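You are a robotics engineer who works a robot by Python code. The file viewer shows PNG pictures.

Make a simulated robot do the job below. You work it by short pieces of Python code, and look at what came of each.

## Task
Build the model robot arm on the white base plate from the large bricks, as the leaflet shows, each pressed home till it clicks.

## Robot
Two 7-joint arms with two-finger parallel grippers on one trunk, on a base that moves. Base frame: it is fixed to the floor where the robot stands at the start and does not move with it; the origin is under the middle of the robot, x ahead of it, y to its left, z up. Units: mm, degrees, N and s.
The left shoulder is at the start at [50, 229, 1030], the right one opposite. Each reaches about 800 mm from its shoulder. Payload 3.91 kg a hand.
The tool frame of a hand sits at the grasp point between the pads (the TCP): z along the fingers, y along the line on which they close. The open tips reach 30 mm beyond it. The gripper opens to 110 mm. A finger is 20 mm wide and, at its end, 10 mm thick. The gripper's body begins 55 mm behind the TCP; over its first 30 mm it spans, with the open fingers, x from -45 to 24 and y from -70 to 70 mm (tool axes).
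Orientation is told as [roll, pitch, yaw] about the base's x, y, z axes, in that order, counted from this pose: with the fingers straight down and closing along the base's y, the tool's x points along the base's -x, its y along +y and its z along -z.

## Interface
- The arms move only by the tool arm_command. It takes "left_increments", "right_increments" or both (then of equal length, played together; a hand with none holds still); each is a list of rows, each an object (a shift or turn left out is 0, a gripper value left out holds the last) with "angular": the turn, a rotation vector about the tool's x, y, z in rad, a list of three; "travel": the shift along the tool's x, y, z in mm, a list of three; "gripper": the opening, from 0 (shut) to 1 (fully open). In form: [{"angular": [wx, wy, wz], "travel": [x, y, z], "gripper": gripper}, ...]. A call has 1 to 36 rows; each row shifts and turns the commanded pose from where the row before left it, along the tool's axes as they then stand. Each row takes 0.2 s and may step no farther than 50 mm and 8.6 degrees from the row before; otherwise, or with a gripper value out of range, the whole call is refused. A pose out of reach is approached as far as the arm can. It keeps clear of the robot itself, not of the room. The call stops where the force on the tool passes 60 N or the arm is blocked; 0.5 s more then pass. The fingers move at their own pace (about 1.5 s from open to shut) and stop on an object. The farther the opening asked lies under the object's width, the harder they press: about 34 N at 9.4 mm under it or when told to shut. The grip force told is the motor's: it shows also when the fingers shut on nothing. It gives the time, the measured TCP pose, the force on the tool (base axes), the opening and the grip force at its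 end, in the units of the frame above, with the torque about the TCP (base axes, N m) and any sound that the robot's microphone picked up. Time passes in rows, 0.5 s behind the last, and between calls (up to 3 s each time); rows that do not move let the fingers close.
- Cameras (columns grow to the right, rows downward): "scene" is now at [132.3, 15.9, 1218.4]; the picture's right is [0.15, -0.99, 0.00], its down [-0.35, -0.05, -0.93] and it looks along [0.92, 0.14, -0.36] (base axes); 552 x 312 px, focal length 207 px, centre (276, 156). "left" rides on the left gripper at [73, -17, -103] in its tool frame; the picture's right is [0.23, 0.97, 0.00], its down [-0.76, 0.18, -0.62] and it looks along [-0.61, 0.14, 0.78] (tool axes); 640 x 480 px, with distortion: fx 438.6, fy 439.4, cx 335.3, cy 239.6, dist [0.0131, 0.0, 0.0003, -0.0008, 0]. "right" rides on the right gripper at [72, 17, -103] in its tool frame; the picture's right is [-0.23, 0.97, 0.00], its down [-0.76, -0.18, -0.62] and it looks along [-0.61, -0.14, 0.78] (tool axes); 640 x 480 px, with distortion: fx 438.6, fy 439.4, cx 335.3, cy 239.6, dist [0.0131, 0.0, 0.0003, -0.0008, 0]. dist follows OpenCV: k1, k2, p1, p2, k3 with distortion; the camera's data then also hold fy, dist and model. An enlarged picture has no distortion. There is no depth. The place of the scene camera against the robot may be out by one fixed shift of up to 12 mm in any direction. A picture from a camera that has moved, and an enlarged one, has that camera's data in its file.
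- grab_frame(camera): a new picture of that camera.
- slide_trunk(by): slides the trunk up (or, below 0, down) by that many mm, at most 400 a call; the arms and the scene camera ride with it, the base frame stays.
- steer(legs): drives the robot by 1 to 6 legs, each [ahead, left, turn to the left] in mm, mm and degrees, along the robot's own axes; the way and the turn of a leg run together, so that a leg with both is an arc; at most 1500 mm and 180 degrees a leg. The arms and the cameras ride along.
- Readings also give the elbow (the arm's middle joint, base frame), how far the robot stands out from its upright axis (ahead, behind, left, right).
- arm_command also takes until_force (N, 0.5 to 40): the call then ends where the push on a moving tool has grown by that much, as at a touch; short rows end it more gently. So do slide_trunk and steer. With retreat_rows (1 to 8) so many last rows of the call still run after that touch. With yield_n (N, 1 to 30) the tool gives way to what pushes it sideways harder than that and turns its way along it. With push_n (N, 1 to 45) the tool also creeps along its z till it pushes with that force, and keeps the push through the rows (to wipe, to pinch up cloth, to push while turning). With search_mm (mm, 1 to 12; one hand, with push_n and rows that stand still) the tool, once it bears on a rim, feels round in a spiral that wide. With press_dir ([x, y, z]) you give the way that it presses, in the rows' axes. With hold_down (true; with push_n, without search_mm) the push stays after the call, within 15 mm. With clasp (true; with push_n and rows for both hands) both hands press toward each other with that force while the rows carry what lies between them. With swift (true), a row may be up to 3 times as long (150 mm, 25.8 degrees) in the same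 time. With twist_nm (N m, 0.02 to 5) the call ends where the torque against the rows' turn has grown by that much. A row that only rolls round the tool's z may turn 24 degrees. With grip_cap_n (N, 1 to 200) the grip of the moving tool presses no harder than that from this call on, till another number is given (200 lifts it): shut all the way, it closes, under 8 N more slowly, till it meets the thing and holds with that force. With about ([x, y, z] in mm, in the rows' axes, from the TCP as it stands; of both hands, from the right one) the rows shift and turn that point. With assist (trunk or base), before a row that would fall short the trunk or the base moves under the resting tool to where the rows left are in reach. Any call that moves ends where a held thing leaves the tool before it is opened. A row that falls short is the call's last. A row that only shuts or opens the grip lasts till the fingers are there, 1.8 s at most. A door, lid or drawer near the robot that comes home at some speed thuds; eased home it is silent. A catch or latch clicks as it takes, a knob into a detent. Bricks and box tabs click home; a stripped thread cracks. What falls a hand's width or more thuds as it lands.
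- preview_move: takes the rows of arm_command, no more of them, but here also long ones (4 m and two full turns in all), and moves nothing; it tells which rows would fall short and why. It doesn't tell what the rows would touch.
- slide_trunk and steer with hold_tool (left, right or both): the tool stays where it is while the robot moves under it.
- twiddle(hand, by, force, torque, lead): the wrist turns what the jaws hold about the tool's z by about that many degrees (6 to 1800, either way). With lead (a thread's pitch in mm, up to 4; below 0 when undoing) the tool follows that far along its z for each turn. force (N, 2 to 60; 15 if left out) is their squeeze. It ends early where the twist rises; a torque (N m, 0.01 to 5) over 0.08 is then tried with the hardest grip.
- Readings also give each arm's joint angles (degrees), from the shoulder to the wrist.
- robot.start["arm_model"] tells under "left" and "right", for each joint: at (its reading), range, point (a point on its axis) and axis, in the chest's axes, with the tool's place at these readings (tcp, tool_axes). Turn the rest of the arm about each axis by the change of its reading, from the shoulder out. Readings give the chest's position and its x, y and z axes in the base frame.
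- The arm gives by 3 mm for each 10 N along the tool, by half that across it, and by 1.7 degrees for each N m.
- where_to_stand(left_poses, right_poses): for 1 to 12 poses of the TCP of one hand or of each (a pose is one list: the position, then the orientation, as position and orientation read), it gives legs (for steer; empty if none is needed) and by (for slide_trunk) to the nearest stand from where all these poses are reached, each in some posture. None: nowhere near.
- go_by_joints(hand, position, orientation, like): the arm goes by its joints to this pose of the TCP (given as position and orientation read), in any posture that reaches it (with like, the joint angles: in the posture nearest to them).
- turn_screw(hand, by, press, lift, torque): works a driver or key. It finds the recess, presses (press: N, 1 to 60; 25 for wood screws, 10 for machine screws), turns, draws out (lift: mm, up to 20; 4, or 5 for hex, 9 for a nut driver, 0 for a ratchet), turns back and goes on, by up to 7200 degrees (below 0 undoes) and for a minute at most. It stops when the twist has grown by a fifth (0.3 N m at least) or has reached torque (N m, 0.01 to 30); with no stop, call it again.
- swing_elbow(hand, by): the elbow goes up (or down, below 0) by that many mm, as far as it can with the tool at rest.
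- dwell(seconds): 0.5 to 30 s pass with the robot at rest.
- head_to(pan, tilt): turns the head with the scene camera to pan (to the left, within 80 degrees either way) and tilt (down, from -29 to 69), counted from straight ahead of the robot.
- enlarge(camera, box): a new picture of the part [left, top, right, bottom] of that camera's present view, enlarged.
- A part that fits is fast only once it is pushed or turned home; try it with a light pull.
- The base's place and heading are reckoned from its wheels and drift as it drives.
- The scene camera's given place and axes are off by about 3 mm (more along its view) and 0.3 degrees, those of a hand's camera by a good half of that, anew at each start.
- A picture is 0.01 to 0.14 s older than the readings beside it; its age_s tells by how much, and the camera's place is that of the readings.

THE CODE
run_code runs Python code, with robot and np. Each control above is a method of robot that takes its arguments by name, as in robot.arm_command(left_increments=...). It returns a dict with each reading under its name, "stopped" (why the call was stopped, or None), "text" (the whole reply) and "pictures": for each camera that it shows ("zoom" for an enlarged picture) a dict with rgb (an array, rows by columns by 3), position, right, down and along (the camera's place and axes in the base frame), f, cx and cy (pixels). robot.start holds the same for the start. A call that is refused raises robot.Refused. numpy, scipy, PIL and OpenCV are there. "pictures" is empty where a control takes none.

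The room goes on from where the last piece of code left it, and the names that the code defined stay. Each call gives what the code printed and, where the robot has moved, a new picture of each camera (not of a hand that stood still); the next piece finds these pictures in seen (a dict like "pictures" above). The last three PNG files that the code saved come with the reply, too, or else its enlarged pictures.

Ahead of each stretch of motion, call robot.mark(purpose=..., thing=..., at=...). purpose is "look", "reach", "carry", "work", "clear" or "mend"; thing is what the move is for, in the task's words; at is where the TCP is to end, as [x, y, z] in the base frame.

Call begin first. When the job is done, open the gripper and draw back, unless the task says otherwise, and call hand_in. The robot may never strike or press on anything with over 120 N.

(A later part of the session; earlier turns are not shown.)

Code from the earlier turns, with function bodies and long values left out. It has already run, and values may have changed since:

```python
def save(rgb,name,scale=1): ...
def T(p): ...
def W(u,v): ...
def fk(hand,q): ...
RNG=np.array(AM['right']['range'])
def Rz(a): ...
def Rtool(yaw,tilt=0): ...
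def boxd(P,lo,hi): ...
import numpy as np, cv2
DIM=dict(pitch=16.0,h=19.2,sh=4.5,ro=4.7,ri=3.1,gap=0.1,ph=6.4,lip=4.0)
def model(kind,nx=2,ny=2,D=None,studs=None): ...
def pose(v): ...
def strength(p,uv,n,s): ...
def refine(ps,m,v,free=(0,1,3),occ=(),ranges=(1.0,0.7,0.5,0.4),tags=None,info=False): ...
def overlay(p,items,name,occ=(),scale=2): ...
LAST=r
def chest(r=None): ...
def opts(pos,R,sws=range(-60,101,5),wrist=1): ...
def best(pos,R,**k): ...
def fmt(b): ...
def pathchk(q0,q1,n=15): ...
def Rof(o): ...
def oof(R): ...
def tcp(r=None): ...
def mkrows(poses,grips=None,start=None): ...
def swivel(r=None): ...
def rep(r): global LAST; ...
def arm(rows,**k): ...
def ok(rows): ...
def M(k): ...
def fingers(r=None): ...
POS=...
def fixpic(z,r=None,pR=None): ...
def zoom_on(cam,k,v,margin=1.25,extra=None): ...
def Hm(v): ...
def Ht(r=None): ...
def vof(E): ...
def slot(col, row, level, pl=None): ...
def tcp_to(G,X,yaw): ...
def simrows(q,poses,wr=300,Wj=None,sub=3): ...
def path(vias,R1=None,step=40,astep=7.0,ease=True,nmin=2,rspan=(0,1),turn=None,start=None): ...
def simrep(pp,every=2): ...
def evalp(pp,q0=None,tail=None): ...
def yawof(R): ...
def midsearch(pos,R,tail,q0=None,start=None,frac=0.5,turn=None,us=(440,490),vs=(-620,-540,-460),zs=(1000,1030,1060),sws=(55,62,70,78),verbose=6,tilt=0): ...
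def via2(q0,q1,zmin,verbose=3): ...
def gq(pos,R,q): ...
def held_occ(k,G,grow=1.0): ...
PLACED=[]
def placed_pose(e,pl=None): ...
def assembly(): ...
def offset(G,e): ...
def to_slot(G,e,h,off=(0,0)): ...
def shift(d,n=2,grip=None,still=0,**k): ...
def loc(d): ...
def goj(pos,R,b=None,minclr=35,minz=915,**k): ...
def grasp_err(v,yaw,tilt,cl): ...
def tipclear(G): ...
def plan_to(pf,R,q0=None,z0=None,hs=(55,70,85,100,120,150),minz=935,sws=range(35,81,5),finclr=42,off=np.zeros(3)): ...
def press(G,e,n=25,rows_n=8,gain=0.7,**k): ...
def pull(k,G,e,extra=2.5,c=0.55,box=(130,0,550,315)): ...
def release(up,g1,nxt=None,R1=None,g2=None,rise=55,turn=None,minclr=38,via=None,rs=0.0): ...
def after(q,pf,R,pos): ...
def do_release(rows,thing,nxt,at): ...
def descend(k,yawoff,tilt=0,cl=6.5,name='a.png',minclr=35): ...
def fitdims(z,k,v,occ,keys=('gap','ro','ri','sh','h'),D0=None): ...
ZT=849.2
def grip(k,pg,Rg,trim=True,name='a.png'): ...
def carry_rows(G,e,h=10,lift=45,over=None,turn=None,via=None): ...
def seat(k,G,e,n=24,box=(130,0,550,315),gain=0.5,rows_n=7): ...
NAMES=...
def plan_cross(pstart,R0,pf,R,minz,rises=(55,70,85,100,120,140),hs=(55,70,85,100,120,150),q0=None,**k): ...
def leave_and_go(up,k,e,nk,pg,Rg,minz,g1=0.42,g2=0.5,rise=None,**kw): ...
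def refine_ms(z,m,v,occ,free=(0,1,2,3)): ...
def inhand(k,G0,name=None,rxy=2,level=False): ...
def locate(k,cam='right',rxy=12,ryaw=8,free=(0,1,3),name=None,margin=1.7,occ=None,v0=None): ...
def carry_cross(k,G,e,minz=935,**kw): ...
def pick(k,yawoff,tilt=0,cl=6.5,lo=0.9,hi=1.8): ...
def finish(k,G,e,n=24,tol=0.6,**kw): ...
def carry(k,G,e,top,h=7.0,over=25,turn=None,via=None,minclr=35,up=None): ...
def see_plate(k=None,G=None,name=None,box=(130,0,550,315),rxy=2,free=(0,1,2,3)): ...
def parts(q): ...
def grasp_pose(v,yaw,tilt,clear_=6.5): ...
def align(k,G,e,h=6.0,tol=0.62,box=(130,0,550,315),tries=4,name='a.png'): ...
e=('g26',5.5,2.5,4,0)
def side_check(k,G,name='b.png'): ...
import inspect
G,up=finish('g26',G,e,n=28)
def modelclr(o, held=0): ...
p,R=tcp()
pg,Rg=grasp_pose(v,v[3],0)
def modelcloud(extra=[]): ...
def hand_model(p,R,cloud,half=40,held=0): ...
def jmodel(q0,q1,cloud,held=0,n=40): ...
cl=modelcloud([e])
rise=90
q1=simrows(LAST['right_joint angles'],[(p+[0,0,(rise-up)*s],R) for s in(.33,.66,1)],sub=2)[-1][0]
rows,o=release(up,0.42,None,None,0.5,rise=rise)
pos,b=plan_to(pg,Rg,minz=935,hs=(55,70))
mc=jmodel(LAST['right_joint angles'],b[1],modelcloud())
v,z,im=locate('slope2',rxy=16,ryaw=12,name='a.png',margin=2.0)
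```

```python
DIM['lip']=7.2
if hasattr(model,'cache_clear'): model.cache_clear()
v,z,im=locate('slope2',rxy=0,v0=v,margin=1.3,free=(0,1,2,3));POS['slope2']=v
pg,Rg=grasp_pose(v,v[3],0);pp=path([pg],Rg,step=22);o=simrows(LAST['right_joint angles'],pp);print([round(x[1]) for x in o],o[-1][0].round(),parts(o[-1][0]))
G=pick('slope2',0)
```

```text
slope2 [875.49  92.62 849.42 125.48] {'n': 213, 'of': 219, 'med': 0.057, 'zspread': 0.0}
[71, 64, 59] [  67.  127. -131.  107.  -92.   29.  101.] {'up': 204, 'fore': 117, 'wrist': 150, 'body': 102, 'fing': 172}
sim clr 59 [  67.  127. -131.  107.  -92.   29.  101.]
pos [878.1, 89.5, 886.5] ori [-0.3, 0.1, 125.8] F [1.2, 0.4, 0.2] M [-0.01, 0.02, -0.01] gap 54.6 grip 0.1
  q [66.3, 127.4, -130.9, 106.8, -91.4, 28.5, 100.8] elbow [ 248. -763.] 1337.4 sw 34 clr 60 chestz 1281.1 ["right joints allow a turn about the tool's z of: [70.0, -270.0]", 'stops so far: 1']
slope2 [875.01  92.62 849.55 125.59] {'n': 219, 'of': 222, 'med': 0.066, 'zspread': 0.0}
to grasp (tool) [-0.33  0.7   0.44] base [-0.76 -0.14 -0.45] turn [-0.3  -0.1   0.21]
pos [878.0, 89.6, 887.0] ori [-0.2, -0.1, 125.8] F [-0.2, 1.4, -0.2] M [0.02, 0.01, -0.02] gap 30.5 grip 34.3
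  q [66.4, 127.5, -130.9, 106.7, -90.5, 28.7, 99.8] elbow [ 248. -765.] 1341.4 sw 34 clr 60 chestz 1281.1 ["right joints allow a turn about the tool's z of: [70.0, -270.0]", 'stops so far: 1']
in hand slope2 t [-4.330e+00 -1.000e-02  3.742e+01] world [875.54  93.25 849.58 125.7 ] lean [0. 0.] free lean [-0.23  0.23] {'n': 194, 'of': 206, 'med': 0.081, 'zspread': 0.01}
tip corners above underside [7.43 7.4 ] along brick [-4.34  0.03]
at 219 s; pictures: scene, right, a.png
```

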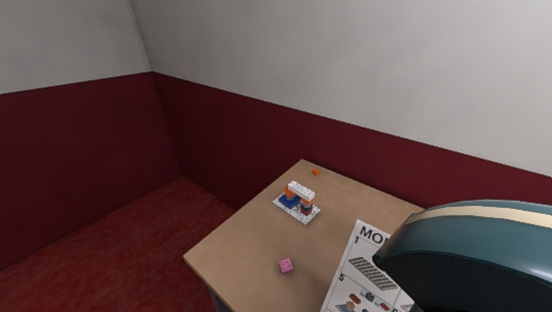

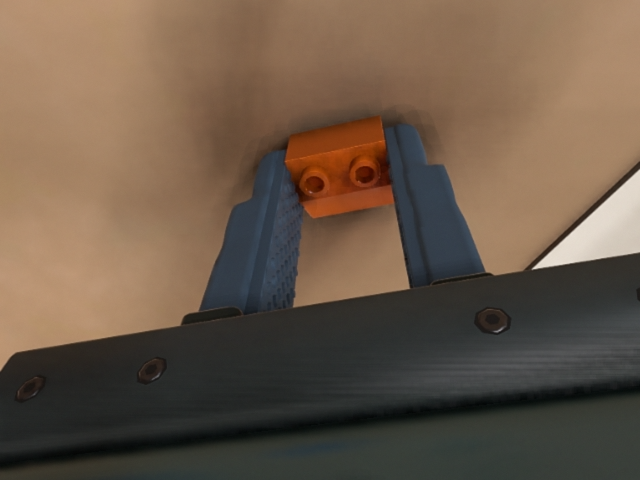

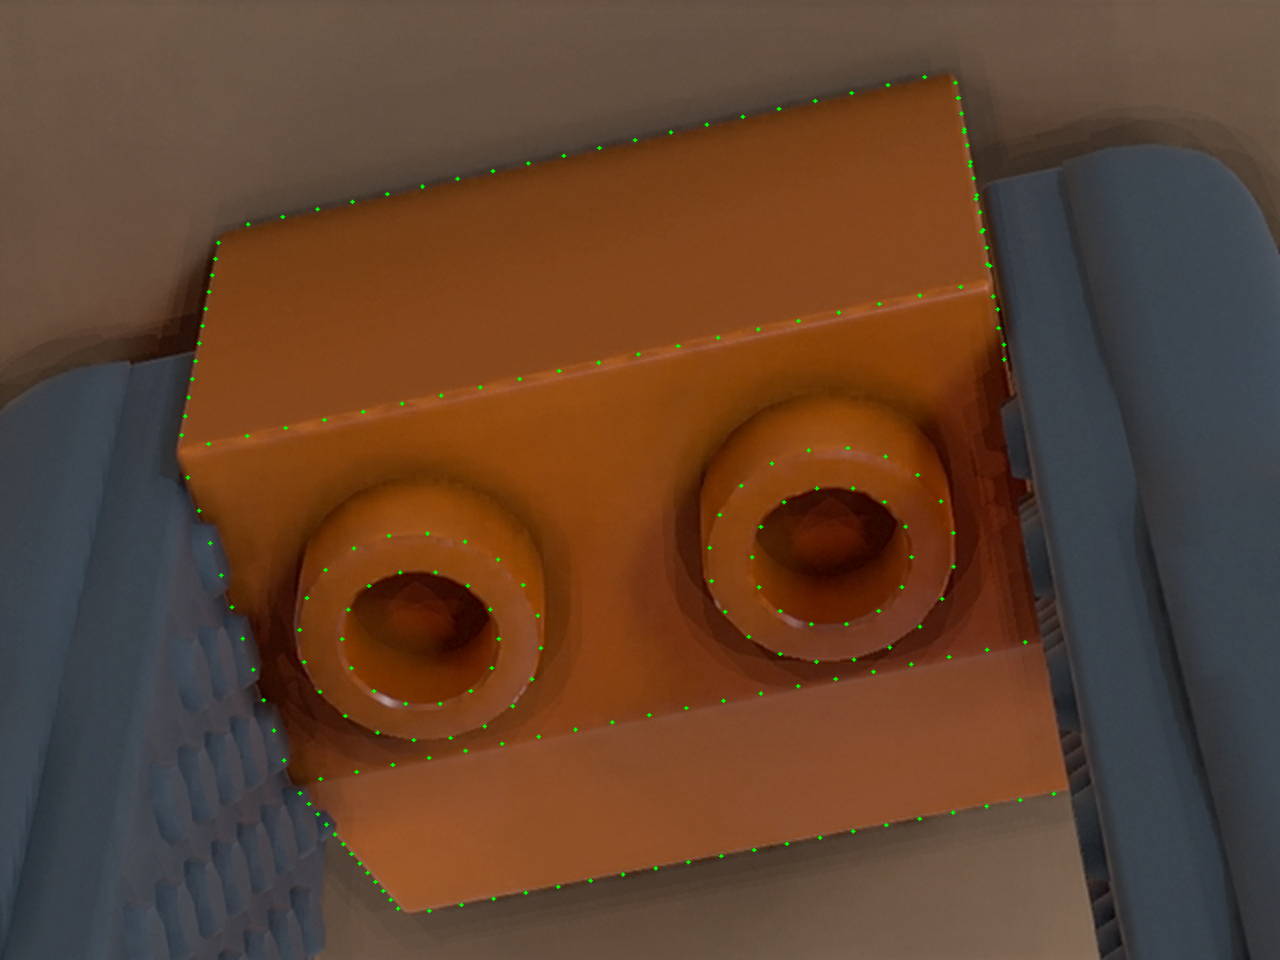

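```python
e=('slope2',7.5,2.5,5,-180);pf,Rf=to_slot(G,e,0);print(pf.round(1),oof(Rf),T(pf));p,R=tcp();cl=modelcloud()
import io,contextlib
for rise in (55,70,85,100,120):
    q1=simrows(LAST['right_joint angles'],[(p+[0,0,rise*s],R) for s in(.33,.66,1)],sub=2)[-1][0]
    for h in (40,55,70,85):
        with contextlib.redirect_stdout(io.StringIO()):
            pos,b=plan_to(pf,Rf,q1,p[2]+rise,hs=(h,),minz=925,sws=range(35,96,5))
        if pos is None: print(rise,h,None);continue
        mc=jmodel(q1,b[1],cl,held=1);c=pathchk(q1,b[1])[0];print(rise,h,fmt(b),'model',mc.min(),{k:float(x) for k,x in c.items()})
```

```text
[940.8 551.1 989.3] [ -0.2         -0.1        -99.65166031] [ 382. -201.]
55 40 sw 85 q [ 83.  71. -92.  81. -91.  81.   2.] marg 34 clr 84 sv 0.39 model 9.0 {'minclr': 74.0, 'minz': 927.0, 'maxz': 1029.0, 'dev': 74.0, 'maxu': 426.0}
55 55 sw 85 q [ 87.  71. -94.  82. -90.  83.   2.] marg 32 clr 89 sv 0.39 model 19.0 {'minclr': 74.0, 'minz': 926.0, 'maxz': 1044.0, 'dev': 76.0, 'maxu': 422.0}
55 70 sw 90 q [ 81.  71. -84.  82. -92.  87.   2.] marg 28 clr 84 sv 0.40 model 32.0 {'minclr': 74.0, 'minz': 934.0, 'maxz': 1059.0, 'dev': 78.0, 'maxu': 431.0}
55 85 sw 90 q [ 85.  72. -87.  82. -91.  89.   2.] marg 26 clr 88 sv 0.40 model 40.0 {'minclr': 74.0, 'minz': 933.0, 'maxz': 1074.0, 'dev': 79.0, 'maxu': 428.0}
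70 40 sw 85 q [ 83.  71. -92.  81. -91.  81.   2.] marg 34 clr 84 sv 0.39 model 10.0 {'minclr': 79.0, 'minz': 937.0, 'maxz': 1029.0, 'dev': 74.0, 'maxu': 425.0}
70 55 sw 85 q [ 87.  71. -94.  82. -90.  83.   2.] marg 32 clr 89 sv 0.39 model 21.0 {'minclr': 79.0, 'minz': 936.0, 'maxz': 1044.0, 'dev': 76.0, 'maxu': 421.0}
70 70 sw 85 q [ 91.  71. -97.  82. -89.  84.   2.] marg 31 clr 93 sv 0.40 model 27.0 {'minclr': 79.0, 'minz': 934.0, 'maxz': 1059.0, 'dev': 78.0, 'maxu': 417.0}
70 85 sw 85 q [  95.   72. -100.   82.  -87.   85.    2.] marg 30 clr 97 sv 0.40 model 35.0 {'minclr': 79.0, 'minz': 933.0, 'maxz': 1074.0, 'dev': 81.0, 'maxu': 414.0}
85 40 sw 85 q [ 83.  71. -92.  81. -91.  81.   2.] marg 34 clr 84 sv 0.39 model 11.0 {'minclr': 84.0, 'minz': 946.0, 'maxz': 1029.0, 'dev': 74.0, 'maxu': 424.0}
85 55 sw 85 q [ 87.  71. -94.  82. -90.  83.   2.] marg 32 clr 89 sv 0.39 model 22.0 {'minclr': 86.0, 'minz': 944.0, 'maxz': 1044.0, 'dev': 76.0, 'maxu': 420.0}
85 70 sw 85 q [ 91.  71. -97.  82. -89.  84.   2.] marg 31 clr 93 sv 0.40 model 29.0 {'minclr': 86.0, 'minz': 943.0, 'maxz': 1059.0, 'dev': 78.0, 'maxu': 416.0}
85 85 sw 85 q [  95.   72. -100.   82.  -87.   85.    2.] marg 30 clr 97 sv 0.40 model 37.0 {'minclr': 86.0, 'minz': 942.0, 'maxz': 1074.0, 'dev': 82.0, 'maxu': 413.0}
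100 40 sw 85 q [ 83.  71. -92.  81. -91.  81.   2.] marg 34 clr 84 sv 0.39 model 13.0 {'minclr': 84.0, 'minz': 954.0, 'maxz': 1029.0, 'dev': 75.0, 'maxu': 424.0}
100 55 sw 85 q [ 87.  71. -94.  82. -90.  83.   2.] marg 32 clr 89 sv 0.39 model 23.0 {'minclr': 84.0, 'minz': 953.0, 'maxz': 1044.0, 'dev': 76.0, 'maxu': 419.0}
100 70 sw 85 q [ 91.  71. -97.  82. -89.  84.   2.] marg 31 clr 93 sv 0.40 model 31.0 {'minclr': 84.0, 'minz': 952.0, 'maxz': 1059.0, 'dev': 79.0, 'maxu': 416.0}
100 85 sw 85 q [  95.   72. -100.   82.  -87.   85.    2.] marg 30 clr 97 sv 0.40 model 39.0 {'minclr': 84.0, 'minz': 951.0, 'maxz': 1074.0, 'dev': 82.0, 'maxu': 412.0}
120 40 sw 90 q [ 73.  71. -79.  81. -95.  85.   2.] marg 30 clr 75 sv 0.39 model 20.0 {'minclr': 75.0, 'minz': 979.0, 'maxz': 1029.0, 'dev': 76.0, 'maxu': 435.0}
120 55 sw 90 q [ 77.  71. -81.  82. -93.  86.   2.] marg 29 clr 79 sv 0.40 model 30.0 {'minclr': 79.0, 'minz': 979.0, 'maxz': 1044.0, 'dev': 76.0, 'maxu': 431.0}
120 70 sw 90 q [ 81.  71. -84.  82. -92.  87.   2.] marg 28 clr 84 sv 0.40 model 40.0 {'minclr': 83.0, 'minz': 979.0, 'maxz': 1059.0, 'dev': 77.0, 'maxu': 428.0}
120 85 sw 90 q [ 85.  72. -87.  82. -91.  89.   2.] marg 26 clr 88 sv 0.40 model 48.0 {'minclr': 83.0, 'minz': 977.0, 'maxz': 1074.0, 'dev': 79.0, 'maxu': 424.0}
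at 219 s; pictures: none, as the robot has not moved
```

```python
robot.mark(purpose="carry",thing=NAMES['slope2'],at=[float(t) for t in pf.round()])
rows=mkrows(path([p+[0,0,70]],R,step=35));assert ok(rows);arm(rows)
pos,b=plan_to(pf,Rf,minz=930,hs=(70,),sws=[90]);mc=jmodel(LAST['right_joint angles'],b[1],cl,held=1);print(mc.min());assert mc.min()>26
goj(pos,Rf,b,minz=927)
G,vh=inhand('slope2',G,None,0);see_plate('slope2',G,'a.png',rxy=4);offset(G,e)
```

```text
pos [878.6, 89.6, 955.6] ori [-0.2, -0.1, 125.8] F [-0.4, 0.0, -0.5] M [-0.02, 0.0, -0.03] gap 30.5 grip 34.2
  q [60.1, 137.3, -118.0, 113.9, -85.1, 37.2, 94.5] elbow [ 210. -782.] 1378.2 sw 41 clr 80 chestz 1283.2 ["right joints allow a turn about the tool's z of: [200.0, -260.0]", 'stops so far: 1']
hover 70 final q [ 73.  70. -86.  79. -93.  77.   2.] clr 74
34.0
sw 90 q [ 80.  72. -83.  82. -92.  87.   2.] marg 28 clr 85 sv 0.40 {'minclr': 80.0, 'minz': 946.0, 'maxz': 1059.0, 'dev': 77.0, 'maxu': 431.0}
pos [941.0, 551.4, 1059.6] ori [0.0, -0.2, -99.7] F [0.8, 0.4, 0.0] M [0.01, -0.02, 0.01] gap 30.5 grip 34.3
  q [78.1, 71.2, -80.0, 82.0, -93.6, 88.4, 2.0] elbow [ 345. -499.] 1256.6 sw 91 clr 81 chestz 1281.4 ['stops so far: 1']
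in hand slope2 t [-4.54 -0.11 37.99] world [ 940.1   546.81 1021.62  -99.69] lean [-0.13 -0.18] free lean [-0.2  -0.45] {'n': 192, 'of': 217, 'med': 0.06, 'zspread': 0.33}
plate [949.22 594.14 849.52  80.13] lean [-0.   -0.15] {'n': 724, 'of': 819, 'med': 0.109} moved [ 1.2   0.08  0.02 -0.12]
brick - slot: xy [-0.89 -0.04] height 69.7 yaw 0.18 lean [-0.13 -0.18]
at 223 s; pictures: scene, right, a.png
```

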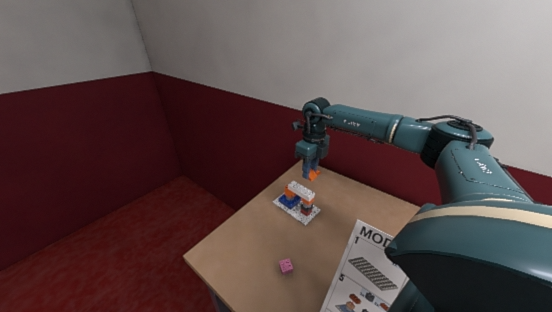

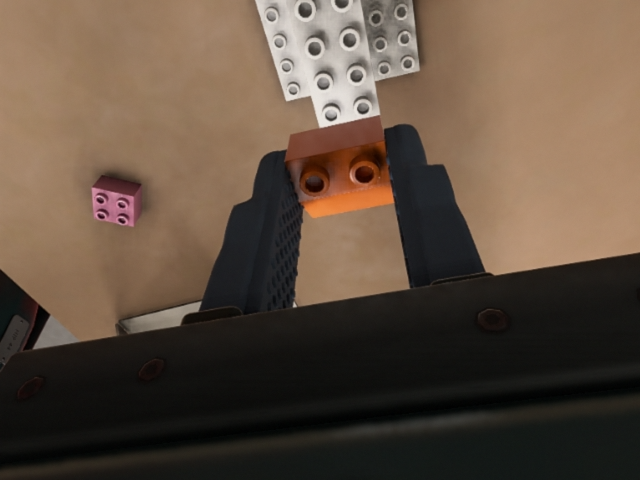

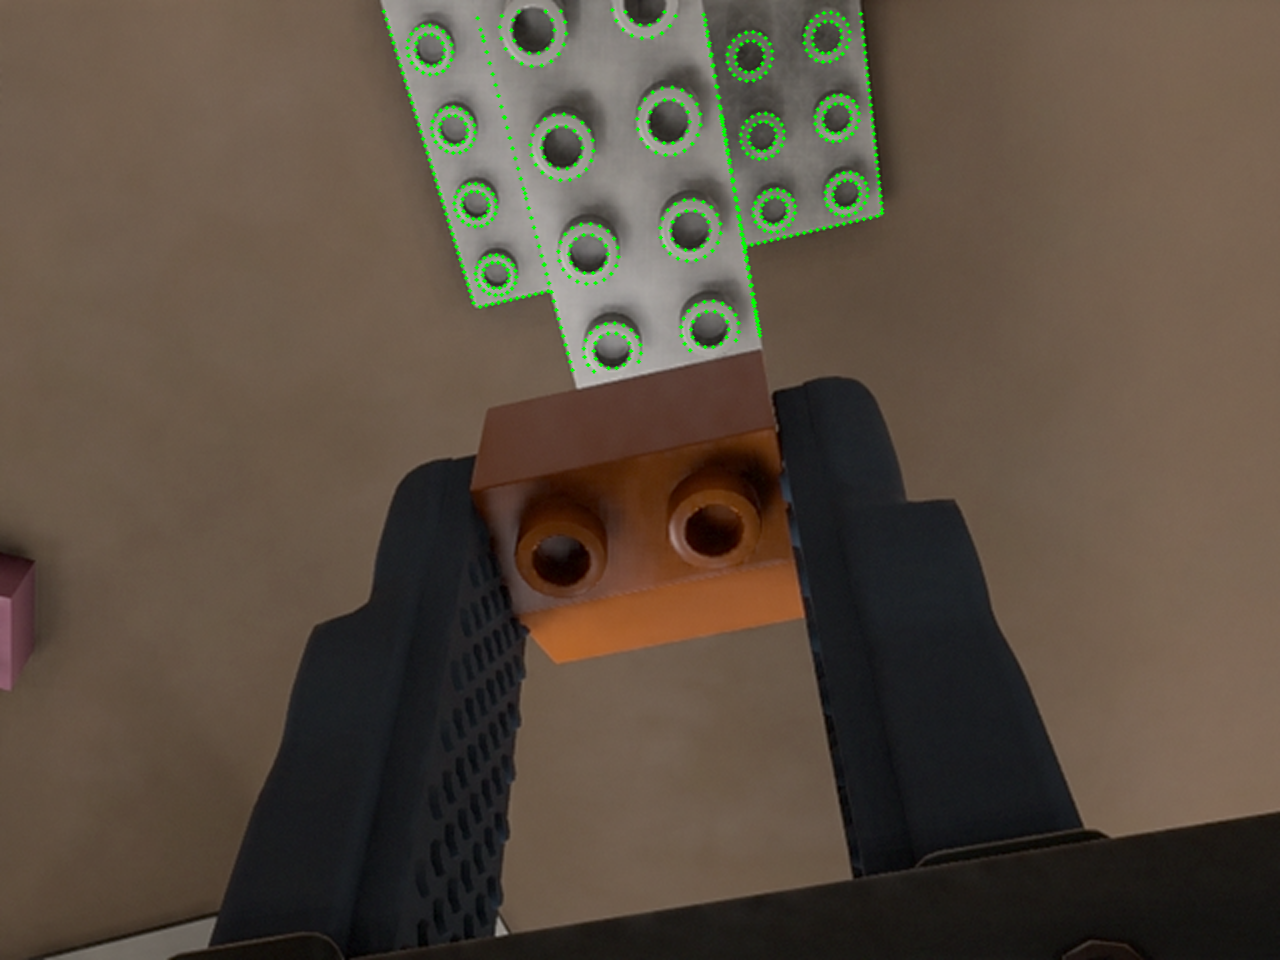

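```python
d=align('slope2',G,e,h=6.5,tries=1)
G2,vh=inhand('slope2',G,'a.png',0);offset(G2,e)
z=side_check('slope2',G)
```

```text
brick - slot: xy [-0.89 -0.04] height 69.7 yaw 0.18 lean [-0.13 -0.18]
pos [941.4, 550.5, 997.5] ori [-0.4, 0.1, -99.7] F [-0.8, -0.8, 0.0] M [0.03, -0.02, 0.0] gap 30.5 grip 34.0
  q [71.3, 69.8, -81.8, 79.3, -94.2, 79.5, 1.0] elbow [ 340. -494.] 1242.4 sw 87 clr 71 chestz 1281.4 ["right joints allow a turn about the tool's z of: [170.0, -170.0]", 'stops so far: 1']
plate [947.58 594.44 849.57  80.22] lean [ 0.04 -0.15] {'n': 793, 'of': 907, 'med': 0.119} moved [-1.64  0.3   0.05  0.09]
brick - slot: xy [ 0.85 -0.99] height 7.53 yaw 0.09 lean [0.23 0.16]
in hand slope2 t [-4.52 -0.1  37.95] world [940.29 546.17 959.54 -99.64] lean [0.23 0.16] free lean [ 0.23 -0.14] {'n': 189, 'of': 209, 'med': 0.058, 'zspread': 0.32}
brick - slot: xy [ 0.86 -0.97] height 7.57 yaw 0.14 lean [0.23 0.16]
side: assembly [-0.98 -0.64  0.    0.02] {'n': 2170, 'of': 2825, 'med': 0.325}
side: brick - slot [ 1.12 -0.48  7.53] yaw -0.285 {'n': 79, 'of': 81, 'med': 0.227}
at 225 s; pictures: scene, right, a.png, b.png, c.png
```

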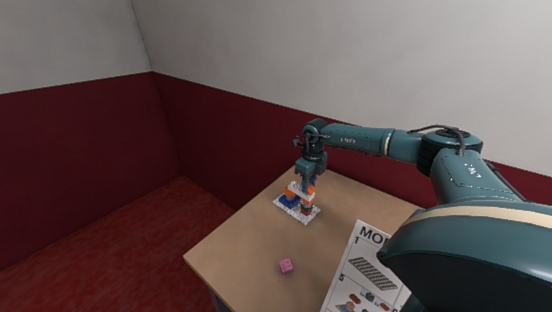

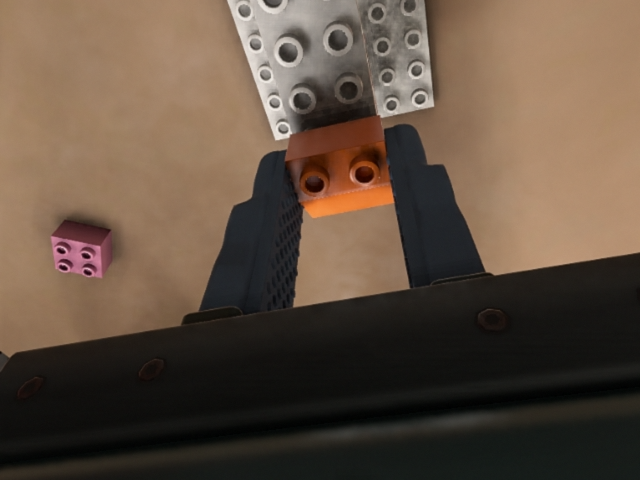

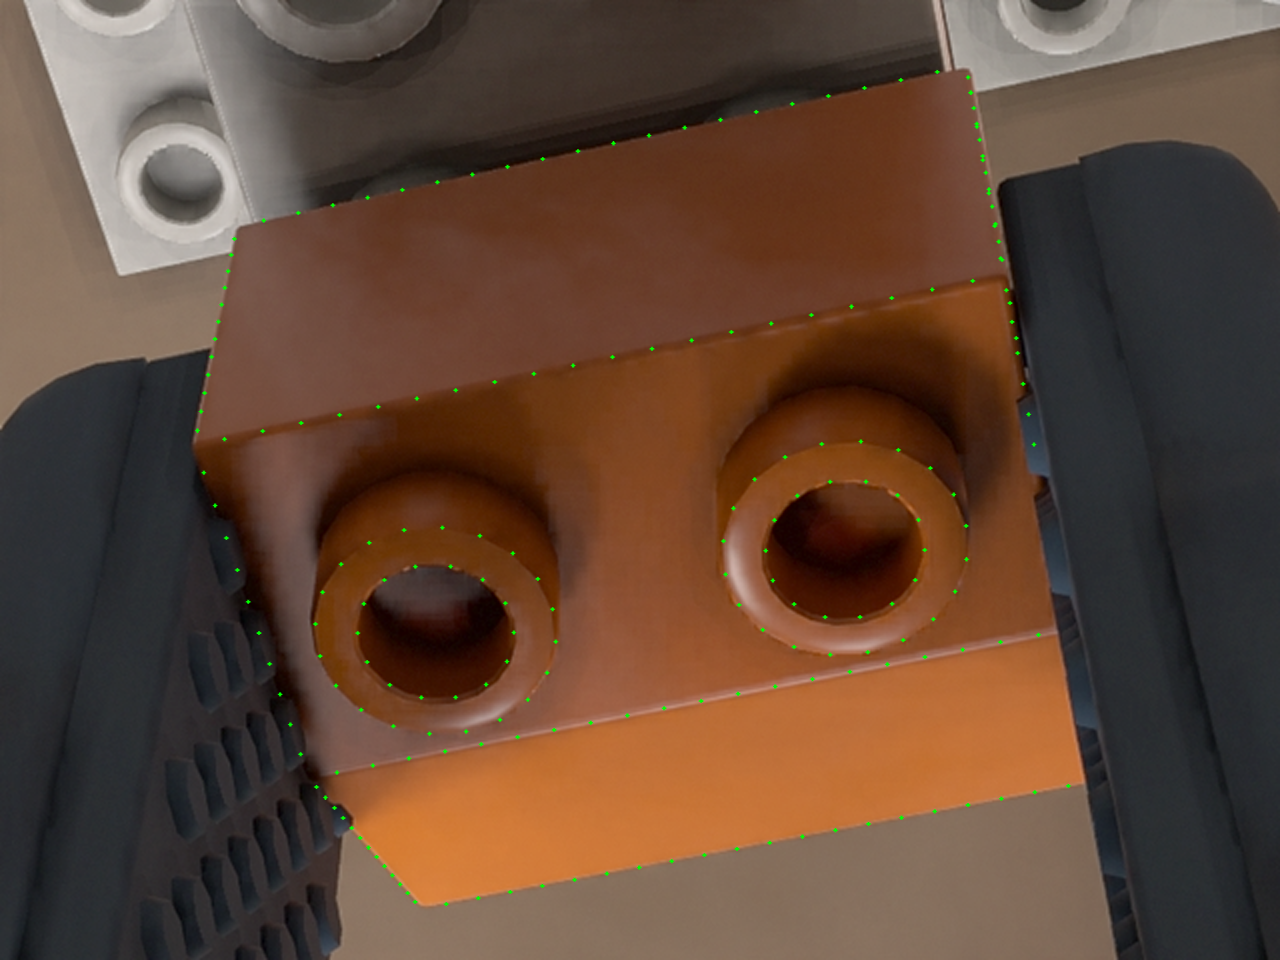

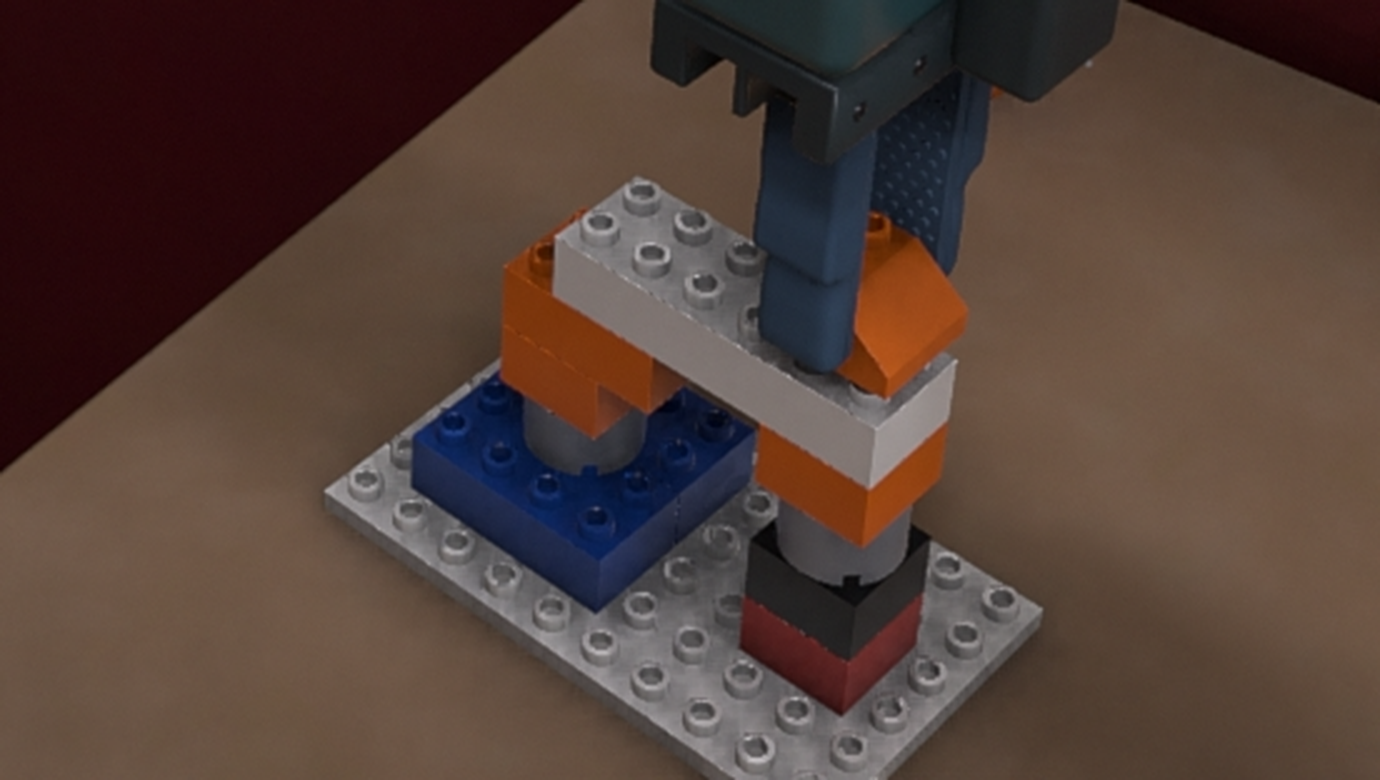

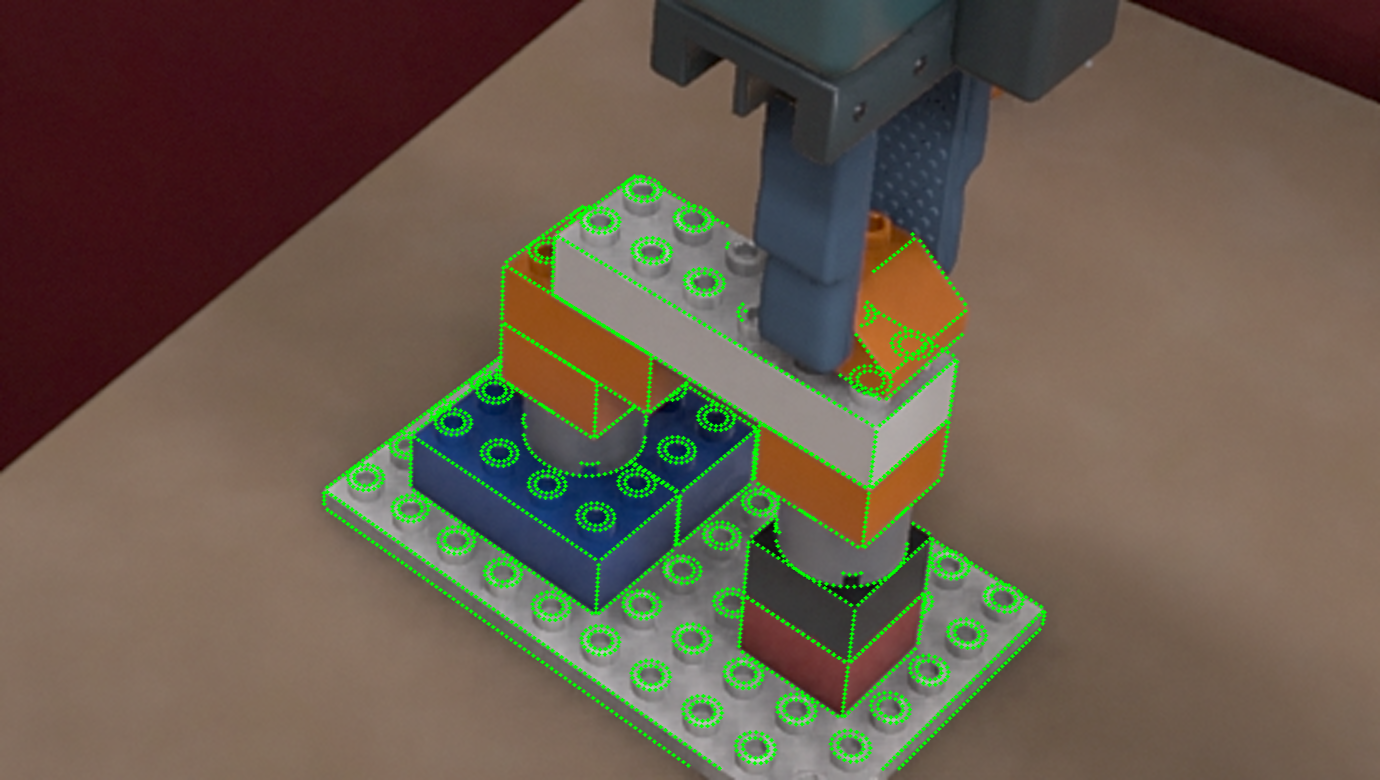

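```python
G,up=finish('slope2',G,e,n=25);print(up)
```

```text
brick - slot: xy [ 0.85 -0.99] height 7.53 yaw 0.09 lean [0.23 0.16]
pos [941.3, 551.5, 996.0] ori [-0.4, 0.1, -99.7] F [1.2, 0.3, 0.9] M [0.01, -0.03, -0.01] gap 30.5 grip 33.3
  q [71.2, 69.5, -81.8, 79.1, -94.3, 79.4, 1.2] elbow [ 345. -494.] 1243.2 sw 87 clr 71 chestz 1281.4 ["right joints allow a turn about the tool's z of: [170.0, -170.0]", 'stops so far: 1']
plate [948.63 593.73 849.1   80.25] lean [ 0.04 -0.13] {'n': 855, 'of': 917, 'med': 0.088} moved [ 1.05 -0.71 -0.47  0.02]
brick - slot: xy [-0.32  0.73] height 6.5 yaw 0.065 lean [0.23 0.16]
pos [942.7, 551.4, 995.7] ori [-0.4, 0.1, -99.7] F [0.7, -0.4, 0.0] M [0.01, 0.0, 0.01] gap 30.5 grip 33.9
  q [71.2, 69.7, -81.8, 79.2, -94.2, 79.3, 1.1] elbow [ 344. -495.] 1244.4 sw 87 clr 71 chestz 1281.4 ["right joints allow a turn about the tool's z of: [170.0, -170.0]", 'stops so far: 1']
plate [949.36 594.63 848.77  80.22] lean [ 0.04 -0.13] {'n': 852, 'of': 915, 'med': 0.124} moved [ 0.73  0.9  -0.34 -0.02]
brick - slot: xy [ 0.37 -0.27] height 6.54 yaw 0.085 lean [0.23 0.16]
pos [942.3, 551.9, 989.3] ori [-0.2, 0.1, -99.8] F [-1.1, -4.6, 26.7] M [-0.34, 0.03, 0.07] gap 30.5 grip 34.0
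  q [70.1, 68.9, -81.9, 77.9, -94.4, 78.3, 0.7] elbow [ 340. -491.] 1237.4 sw 86 clr 68 chestz 1280.4 ["right joints allow a turn about the tool's z of: [170.0, -170.0]", 'heard: click', 'stops so far: 1']
in hand slope2 t [-4.75 -0.3  38.3 ] world [ 941.07  547.36  951.   -100.41] lean [ 0.2  -0.03] free lean [ 0.14 -0.12] {'n': 206, 'of': 238, 'med': 0.098, 'zspread': 0.0}
plate [949.56 595.08 849.46  80.34] lean [-0.04 -0.15] {'n': 813, 'of': 881, 'med': 0.109} moved [0.21 0.45 0.7  0.11]
brick - slot: xy [-0.43 -0.4 ] height -0.87 yaw -0.745 lean [ 0.2  -0.03]
clicked True
pos [943.2, 550.6, 990.9] ori [-0.4, 0.0, -99.7] F [0.0, 0.4, -1.4] M [-0.04, 0.02, 0.01] gap 30.5 grip 34.3
  q [70.4, 69.4, -81.5, 78.7, -94.4, 78.9, 0.9] elbow [ 342. -493.] 1241.0 sw 86 clr 69 chestz 1281.2 ["right joints allow a turn about the tool's z of: [170.0, -170.0]", 'stops so far: 1']
plate [950.24 593.73 850.99  80.42] lean [-0.07  0.05] {'n': 829, 'of': 882, 'med': 0.099} moved [ 0.38  0.1   0.   -0.02]
brick - slot: xy [-0.41 -0.39] height -0.79 yaw -0.725 lean [0.13 0.18]
rose 1.6 mean F [-0.1, 0.24, -1.43]
2.192521926031077
at 230 s; pictures: scene, right, a.png
```

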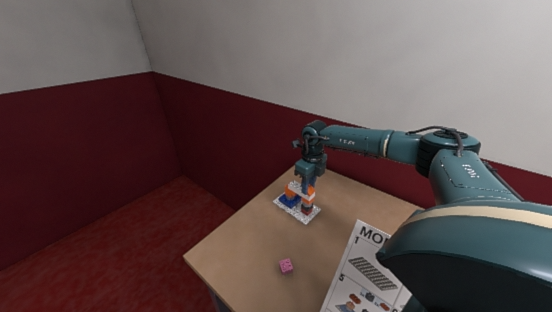

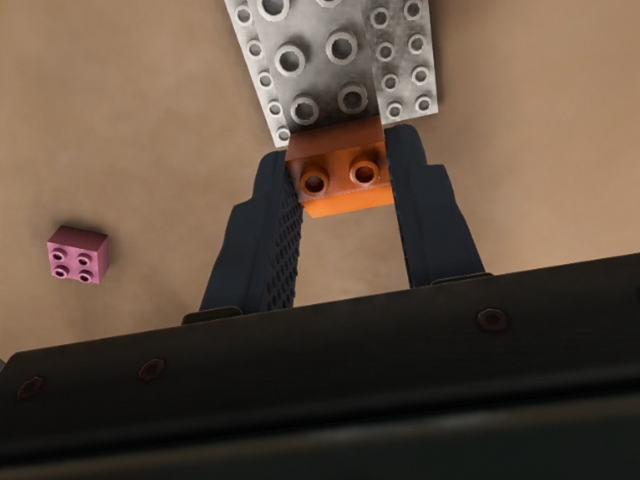

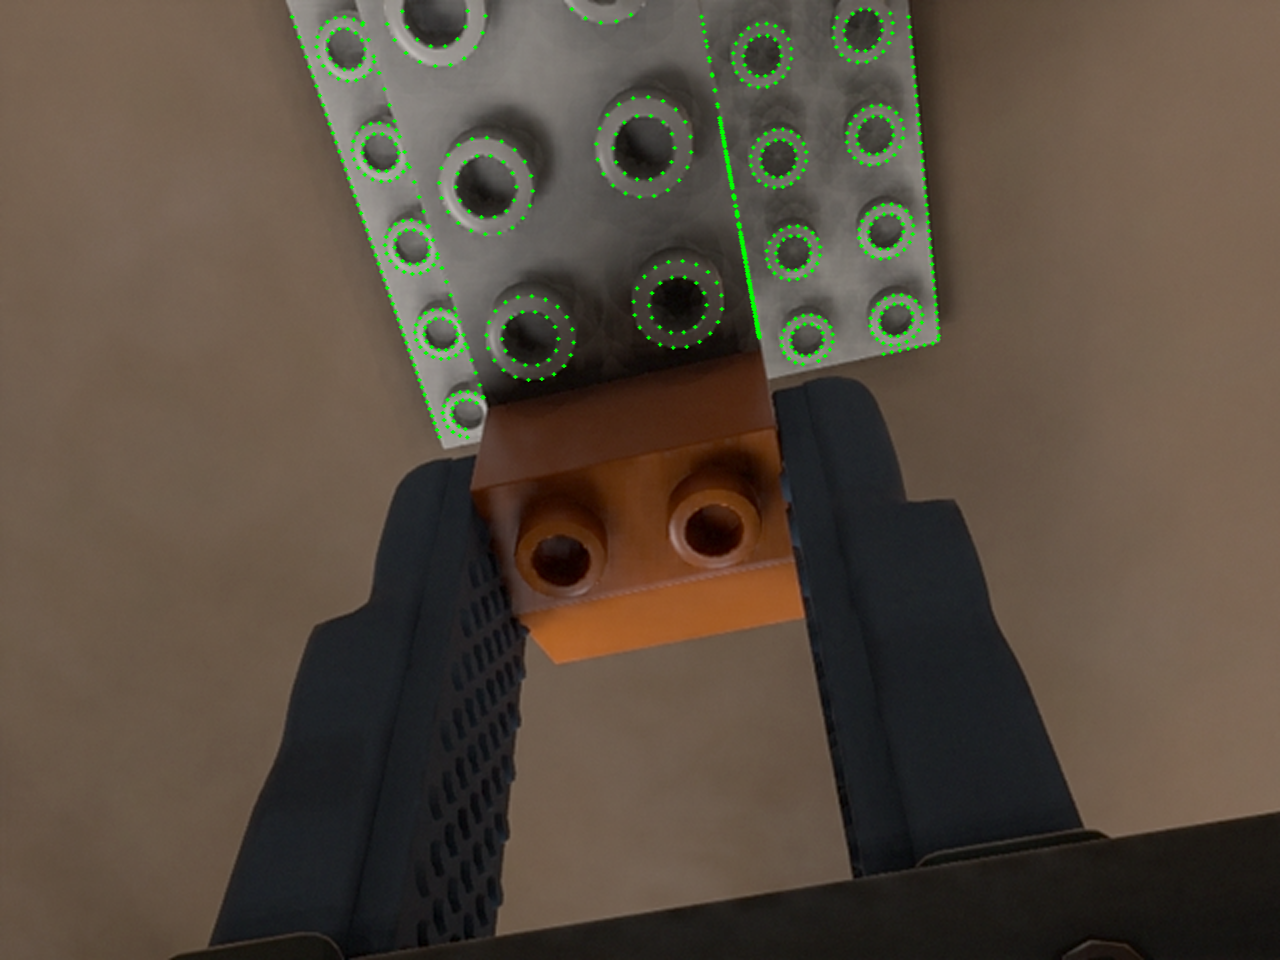

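```python
print(LAST['text'])
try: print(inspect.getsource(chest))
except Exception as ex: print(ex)
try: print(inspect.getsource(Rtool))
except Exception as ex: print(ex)
C0,Rc0=chest();print(C0,T(C0),Rc0.round(3))
print(RNG)
```

```text
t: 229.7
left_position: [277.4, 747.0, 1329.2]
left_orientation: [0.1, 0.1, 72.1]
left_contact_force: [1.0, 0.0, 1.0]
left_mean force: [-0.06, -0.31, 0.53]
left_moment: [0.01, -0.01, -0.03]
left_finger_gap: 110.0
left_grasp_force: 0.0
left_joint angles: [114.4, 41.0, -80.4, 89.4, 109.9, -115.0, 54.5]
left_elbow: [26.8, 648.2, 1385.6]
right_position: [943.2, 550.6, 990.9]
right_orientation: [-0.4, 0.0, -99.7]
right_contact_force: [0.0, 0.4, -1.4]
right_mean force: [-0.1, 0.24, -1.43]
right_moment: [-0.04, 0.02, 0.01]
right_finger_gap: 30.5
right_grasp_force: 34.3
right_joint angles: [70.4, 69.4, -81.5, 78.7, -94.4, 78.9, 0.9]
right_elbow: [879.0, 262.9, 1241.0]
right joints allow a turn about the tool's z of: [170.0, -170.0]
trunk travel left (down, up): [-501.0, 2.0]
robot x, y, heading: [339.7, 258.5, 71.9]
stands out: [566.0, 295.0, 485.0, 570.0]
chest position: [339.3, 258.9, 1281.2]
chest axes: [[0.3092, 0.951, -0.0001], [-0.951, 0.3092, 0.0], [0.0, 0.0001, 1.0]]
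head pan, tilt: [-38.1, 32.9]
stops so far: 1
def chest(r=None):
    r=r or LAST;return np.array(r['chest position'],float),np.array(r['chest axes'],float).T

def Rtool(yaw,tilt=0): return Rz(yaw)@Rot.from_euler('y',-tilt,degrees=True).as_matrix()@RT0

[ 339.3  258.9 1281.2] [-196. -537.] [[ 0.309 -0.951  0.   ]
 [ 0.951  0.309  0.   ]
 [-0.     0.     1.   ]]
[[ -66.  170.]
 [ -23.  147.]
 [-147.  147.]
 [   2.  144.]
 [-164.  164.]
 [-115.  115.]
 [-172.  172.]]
at 230 s; pictures: none, as the robot has not moved
```

```python
CURK='slope1';v1=POS['slope1'].copy();print(T(v1))
_chest=chest
HYP=None
def chest(r=None):
    return HYP if (HYP is not None and r is None) else _chest(r)
def stand(u,v_,h=71.9,z=1281.2): return (np.r_[np.array(W(u,v_))[:2],z],Rz(h))
def wallgap(p,R):
    pts=[(x,y,z) for x in(-47,30) for y in(-72,72) for z in(-125,-55)]+[(x,y,z) for x in(30,100) for y in(-10,45) for z in(-140,-85)]+[(x,y,30) for x in (-10,10) for y in (-40,40)]
    return 710-max(T(p+R@np.array(q))[0] for q in pts)
e1=('slope1',3.5,2.5,5,0)
for (u,v_,h) in [(-196,-400,71.9),(-196,-360,71.9),(-196,-330,71.9),(-196,-360,85),(-196,-330,85),(-196,-360,100)]:
    HYP=stand(u,v_,h);print('stand',u,v_,h)
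    for yo,tilts in ((-180,(0,-10,-15,-20,-25,-30)),(0,(0,10,20,30))):
        for tilt in tilts:
            pg,Rg=grasp_pose(v1,v1[3]+yo,tilt);b=best(pg,Rg)
            if b is None: continue
            Gx=np.linalg.inv(np.block([[Rg,pg[:,None]],[np.zeros((1,3)),np.ones((1,1))]]))@Hm(v1)
            pf,Rf=to_slot(Gx,e1,0);b2=best(pf,Rf)
            print('  ',yo,tilt,'wall',round(wallgap(pg,Rg)),fmt(b),'| place',fmt(b2))
HYP=None
```

```text
[ 620. -114.]
stand -196 -400 71.9
stand -196 -360 71.9
   -180 -25 wall 48 sw 90 q [  53.   54.  -63.   24. -120.   57.   68.] marg 44 clr 59 sv 0.10 | place sw 70 q [ 72. 105. -99. 109. -92.  39.  -5.] marg 42 clr 103 sv 0.25
   -180 -30 wall 60 sw 60 q [  63.   57. -102.   32. -102.   50.   82.] marg 45 clr 70 sv 0.14 | place sw 70 q [  77.  108. -105.  110.  -92.   33.   -8.] marg 39 clr 100 sv 0.21
   0 30 wall 72 sw 60 q [  63.   57. -102.   32. -102.   50.  -98.] marg 45 clr 70 sv 0.14 | place sw 95 q [ 123.  118. -133.  110. -103.   54.  168.] marg 4 clr 28 sv 0.33
stand -196 -330 71.9
   -180 -20 wall 36 sw 80 q [  52.   59.  -71.   28. -105.   57.   64.] marg 58 clr 74 sv 0.12 | place sw 70 q [ 72. 108. -99. 111. -91.  44.  -7.] marg 39 clr 105 sv 0.28
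   -180 -25 wall 48 sw 60 q [  62.   63. -100.   36.  -97.   50.   76.] marg 47 clr 83 sv 0.16 | place sw 70 q [  76.  110. -104.  112.  -91.   39.  -10.] marg 37 clr 104 sv 0.25
   -180 -30 wall 60 sw 50 q [  70.   63. -116.   42.  -98.   46.   87.] marg 31 clr 91 sv 0.17 | place sw 70 q [  80.  113. -108.  112.  -90.   34.  -13.] marg 34 clr 101 sv 0.22
   0 20 wall 59 sw 80 q [  52.   59.  -71.   28. -105.   57. -116.] marg 56 clr 74 sv 0.12 | place sw 100 q [ 128.  120. -133.  111. -106.   69.  169.] marg 3 clr 18 sv 0.42
   0 30 wall 72 sw 50 q [  70.   63. -116.   42.  -98.   46.  -93.] marg 31 clr 91 sv 0.17 | place sw 55 q [ 47. 111. -87. 112. -79.  21. 164.] marg 8 clr 129 sv 0.14
stand -196 -360 85
   -180 -15 wall 24 sw 55 q [ 44.  69. -84.  18. -71.  55.  51.] marg 60 clr 101 sv 0.06 | place sw 70 q [  79.  121. -105.  110.  -91.   50.   -9.] marg 26 clr 107 sv 0.32
   -180 -20 wall 36 sw 40 q [  57.   74. -110.   32.  -67.   46.   64.] marg 37 clr 108 sv 0.12 | place sw 70 q [  80.  124. -108.  111.  -90.   45.  -11.] marg 23 clr 106 sv 0.29
   -180 -25 wall 48 sw 40 q [  61.   76. -115.   40.  -79.   42.   76.] marg 32 clr 110 sv 0.14 | place sw 70 q [  82.  127. -110.  112.  -89.   39.  -15.] marg 20 clr 105 sv 0.26
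   -180 -30 wall 60 sw 40 q [  64.   77. -118.   46.  -91.   41.   88.] marg 29 clr 111 sv 0.16 | place sw 65 q [  78.  128. -111.  112.  -83.   30.  -20.] marg 19 clr 112 sv 0.21
   0 20 wall 59 sw 40 q [  57.   74. -110.   32.  -67.   46. -116.] marg 37 clr 108 sv 0.12 | place sw 45 q [ 43. 121. -91. 111. -71.  24. 163.] marg 9 clr 149 sv 0.18
   0 30 wall 72 sw 40 q [  64.   77. -118.   46.  -91.   41.  -92.] marg 29 clr 111 sv 0.16 | place sw 55 q [  65.  126. -106.  112.  -74.   22.  156.] marg 16 clr 127 sv 0.17
stand -196 -330 85
   -180 -15 wall 24 sw 35 q [  54.   76. -112.   31.  -54.   47.   53.] marg 35 clr 126 sv 0.11 | place sw 70 q [  80.  127. -107.  112.  -90.   50.  -12.] marg 20 clr 109 sv 0.32
   -180 -20 wall 36 sw 35 q [  62.   79. -120.   40.  -65.   41.   65.] marg 27 clr 128 sv 0.13 | place sw 65 q [  75.  128. -107.  113.  -86.   41.  -16.] marg 19 clr 119 sv 0.27
   -180 -25 wall 48 sw 40 q [  58.   81. -112.   47.  -83.   40.   78.] marg 35 clr 125 sv 0.16 | place sw 60 q [  71.  130. -108.  113.  -80.   31.  -22.] marg 17 clr 126 sv 0.22
   -180 -30 wall 60 sw 35 q [  73.   81. -132.   52.  -91.   37.   91.] marg 15 clr 132 sv 0.16 | place sw 55 q [  67.  130. -110.  113.  -70.   23.  -32.] marg 17 clr 123 sv 0.19
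   0 20 wall 59 sw 35 q [  62.   79. -120.   40.  -65.   41. -115.] marg 27 clr 128 sv 0.13 | place sw 50 q [  55.  126. -100.  113.  -75.   28.  160.] marg 12 clr 147 sv 0.21
   0 30 wall 72 sw 35 q [  73.   81. -132.   52.  -91.   37.  -89.] marg 15 clr 132 sv 0.16 | place sw 55 q [  67.  130. -110.  113.  -70.   23.  148.] marg 17 clr 123 sv 0.19
stand -196 -360 100
   -180 -15 wall 24 sw -30 q [  25.   76. -144.   18.   24.   49.   30.] marg 3 clr 155 sv 0.04 | place sw 40 q [  54.  136. -110.  108.  -60.   27.  -32.] marg 11 clr 175 sv 0.26
   -180 -20 wall 36 sw -5 q [  37.   84. -132.   33.  -11.   36.   41.] marg 15 clr 166 sv 0.08 | place sw 35 q [  51.  137. -113.  109.  -44.   19.  -48.] marg 10 clr 169 sv 0.29
   -180 -25 wall 48 sw 100 q [ 145.  120. -139.   41. -131.   60.   63.] marg 8 clr 82 sv 0.17 | place sw 30 q [  49.  137. -116.  109.  -13.   15.  -78.] marg 10 clr 162 sv 0.37
   -180 -30 wall 60 sw 100 q [ 143.  123. -139.   47. -138.   59.   70.] marg 8 clr 71 sv 0.21 | place sw 25 q [  47.  136. -119.  109.   24.   16. -115.] marg 11 clr 153 sv 0.35
   0 20 wall 59 sw -5 q [  37.   84. -132.   33.  -11.   36. -139.] marg 15 clr 166 sv 0.08 | place sw 35 q [  51.  137. -113.  109.  -44.   19.  132.] marg 10 clr 169 sv 0.29
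   0 30 wall 72 sw 100 q [ 143.  123. -139.   47. -138.   59. -110.] marg 8 clr 71 sv 0.21 | place sw 25 q [  47.  136. -119.  109.   24.   16.   65.] marg 11 clr 153 sv 0.35
at 230 s; pictures: none, as the robot has not moved
```

```python
cur=LAST['robot x, y, heading']
def after_legs(cur,legs):
    x,y,h=cur
    for a,l,t in legs:
        th=np.radians(t);s=np.sinc(th/2/np.pi);an=np.radians(h)+th/2
        x+=s*(np.cos(an)*a-np.sin(an)*l);y+=s*(np.sin(an)*a+np.cos(an)*l);h+=t
    return x,y,h
for tilt in (-30,-25,-20,-15,-10):
    pg,Rg=grasp_pose(v1,v1[3]-180,tilt)
    r=robot.where_to_stand(right_poses=[[float(x) for x in np.r_[pg,oof(Rg)]],[float(x) for x in np.r_[pg-70*Rg[:,2],oof(Rg)]]])
    print(tilt,r['text'].replace('\n',' | '))
    if r.get('legs'): x,y,h=after_legs(cur,r['legs']);print('   ->',T([x,y]),h)
s=robot.grab_frame(camera='scene')['pictures']['scene']
def ray(s,u,v_,z):
    d=np.array(s['along'])+(u-s['cx'])/s['f']*np.array(s['right'])+(v_-s['cy'])/s['f']*np.array(s['down']);o=np.array(s['position']);return o+d*(z-o[2])/d[2]
print('floor corner',T(ray(s,182,175,0)),'floor left',T(ray(s,0,268,0)))
zz=robot.enlarge(camera='scene',box=[150,225,300,310])['pictures']['zoom'];save(zz['rgb'],'a.png',2)
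```

```text
-30 legs: [[225.0, 75.0, 0.0], [0.0, 0.0, 15.0]] | by: -200.0
   -> [-215. -301.] 86.9
-25 legs: [[900.0, -150.0, 0.0]] | by: 0.0
   -> [165. 301.] 71.9
-20 legs: [[900.0, -150.0, 0.0]] | by: 0.0
   -> [165. 301.] 71.9
-15 legs: [[900.0, -150.0, 0.0]] | by: 0.0
   -> [165. 301.] 71.9
-10 legs: [[900.0, -150.0, 0.0]] | by: 0.0
   -> [165. 301.] 71.9
floor corner [ 681. 1523.] floor left [-686. 1562.]
at 230 s; pictures: scene, a.png
```

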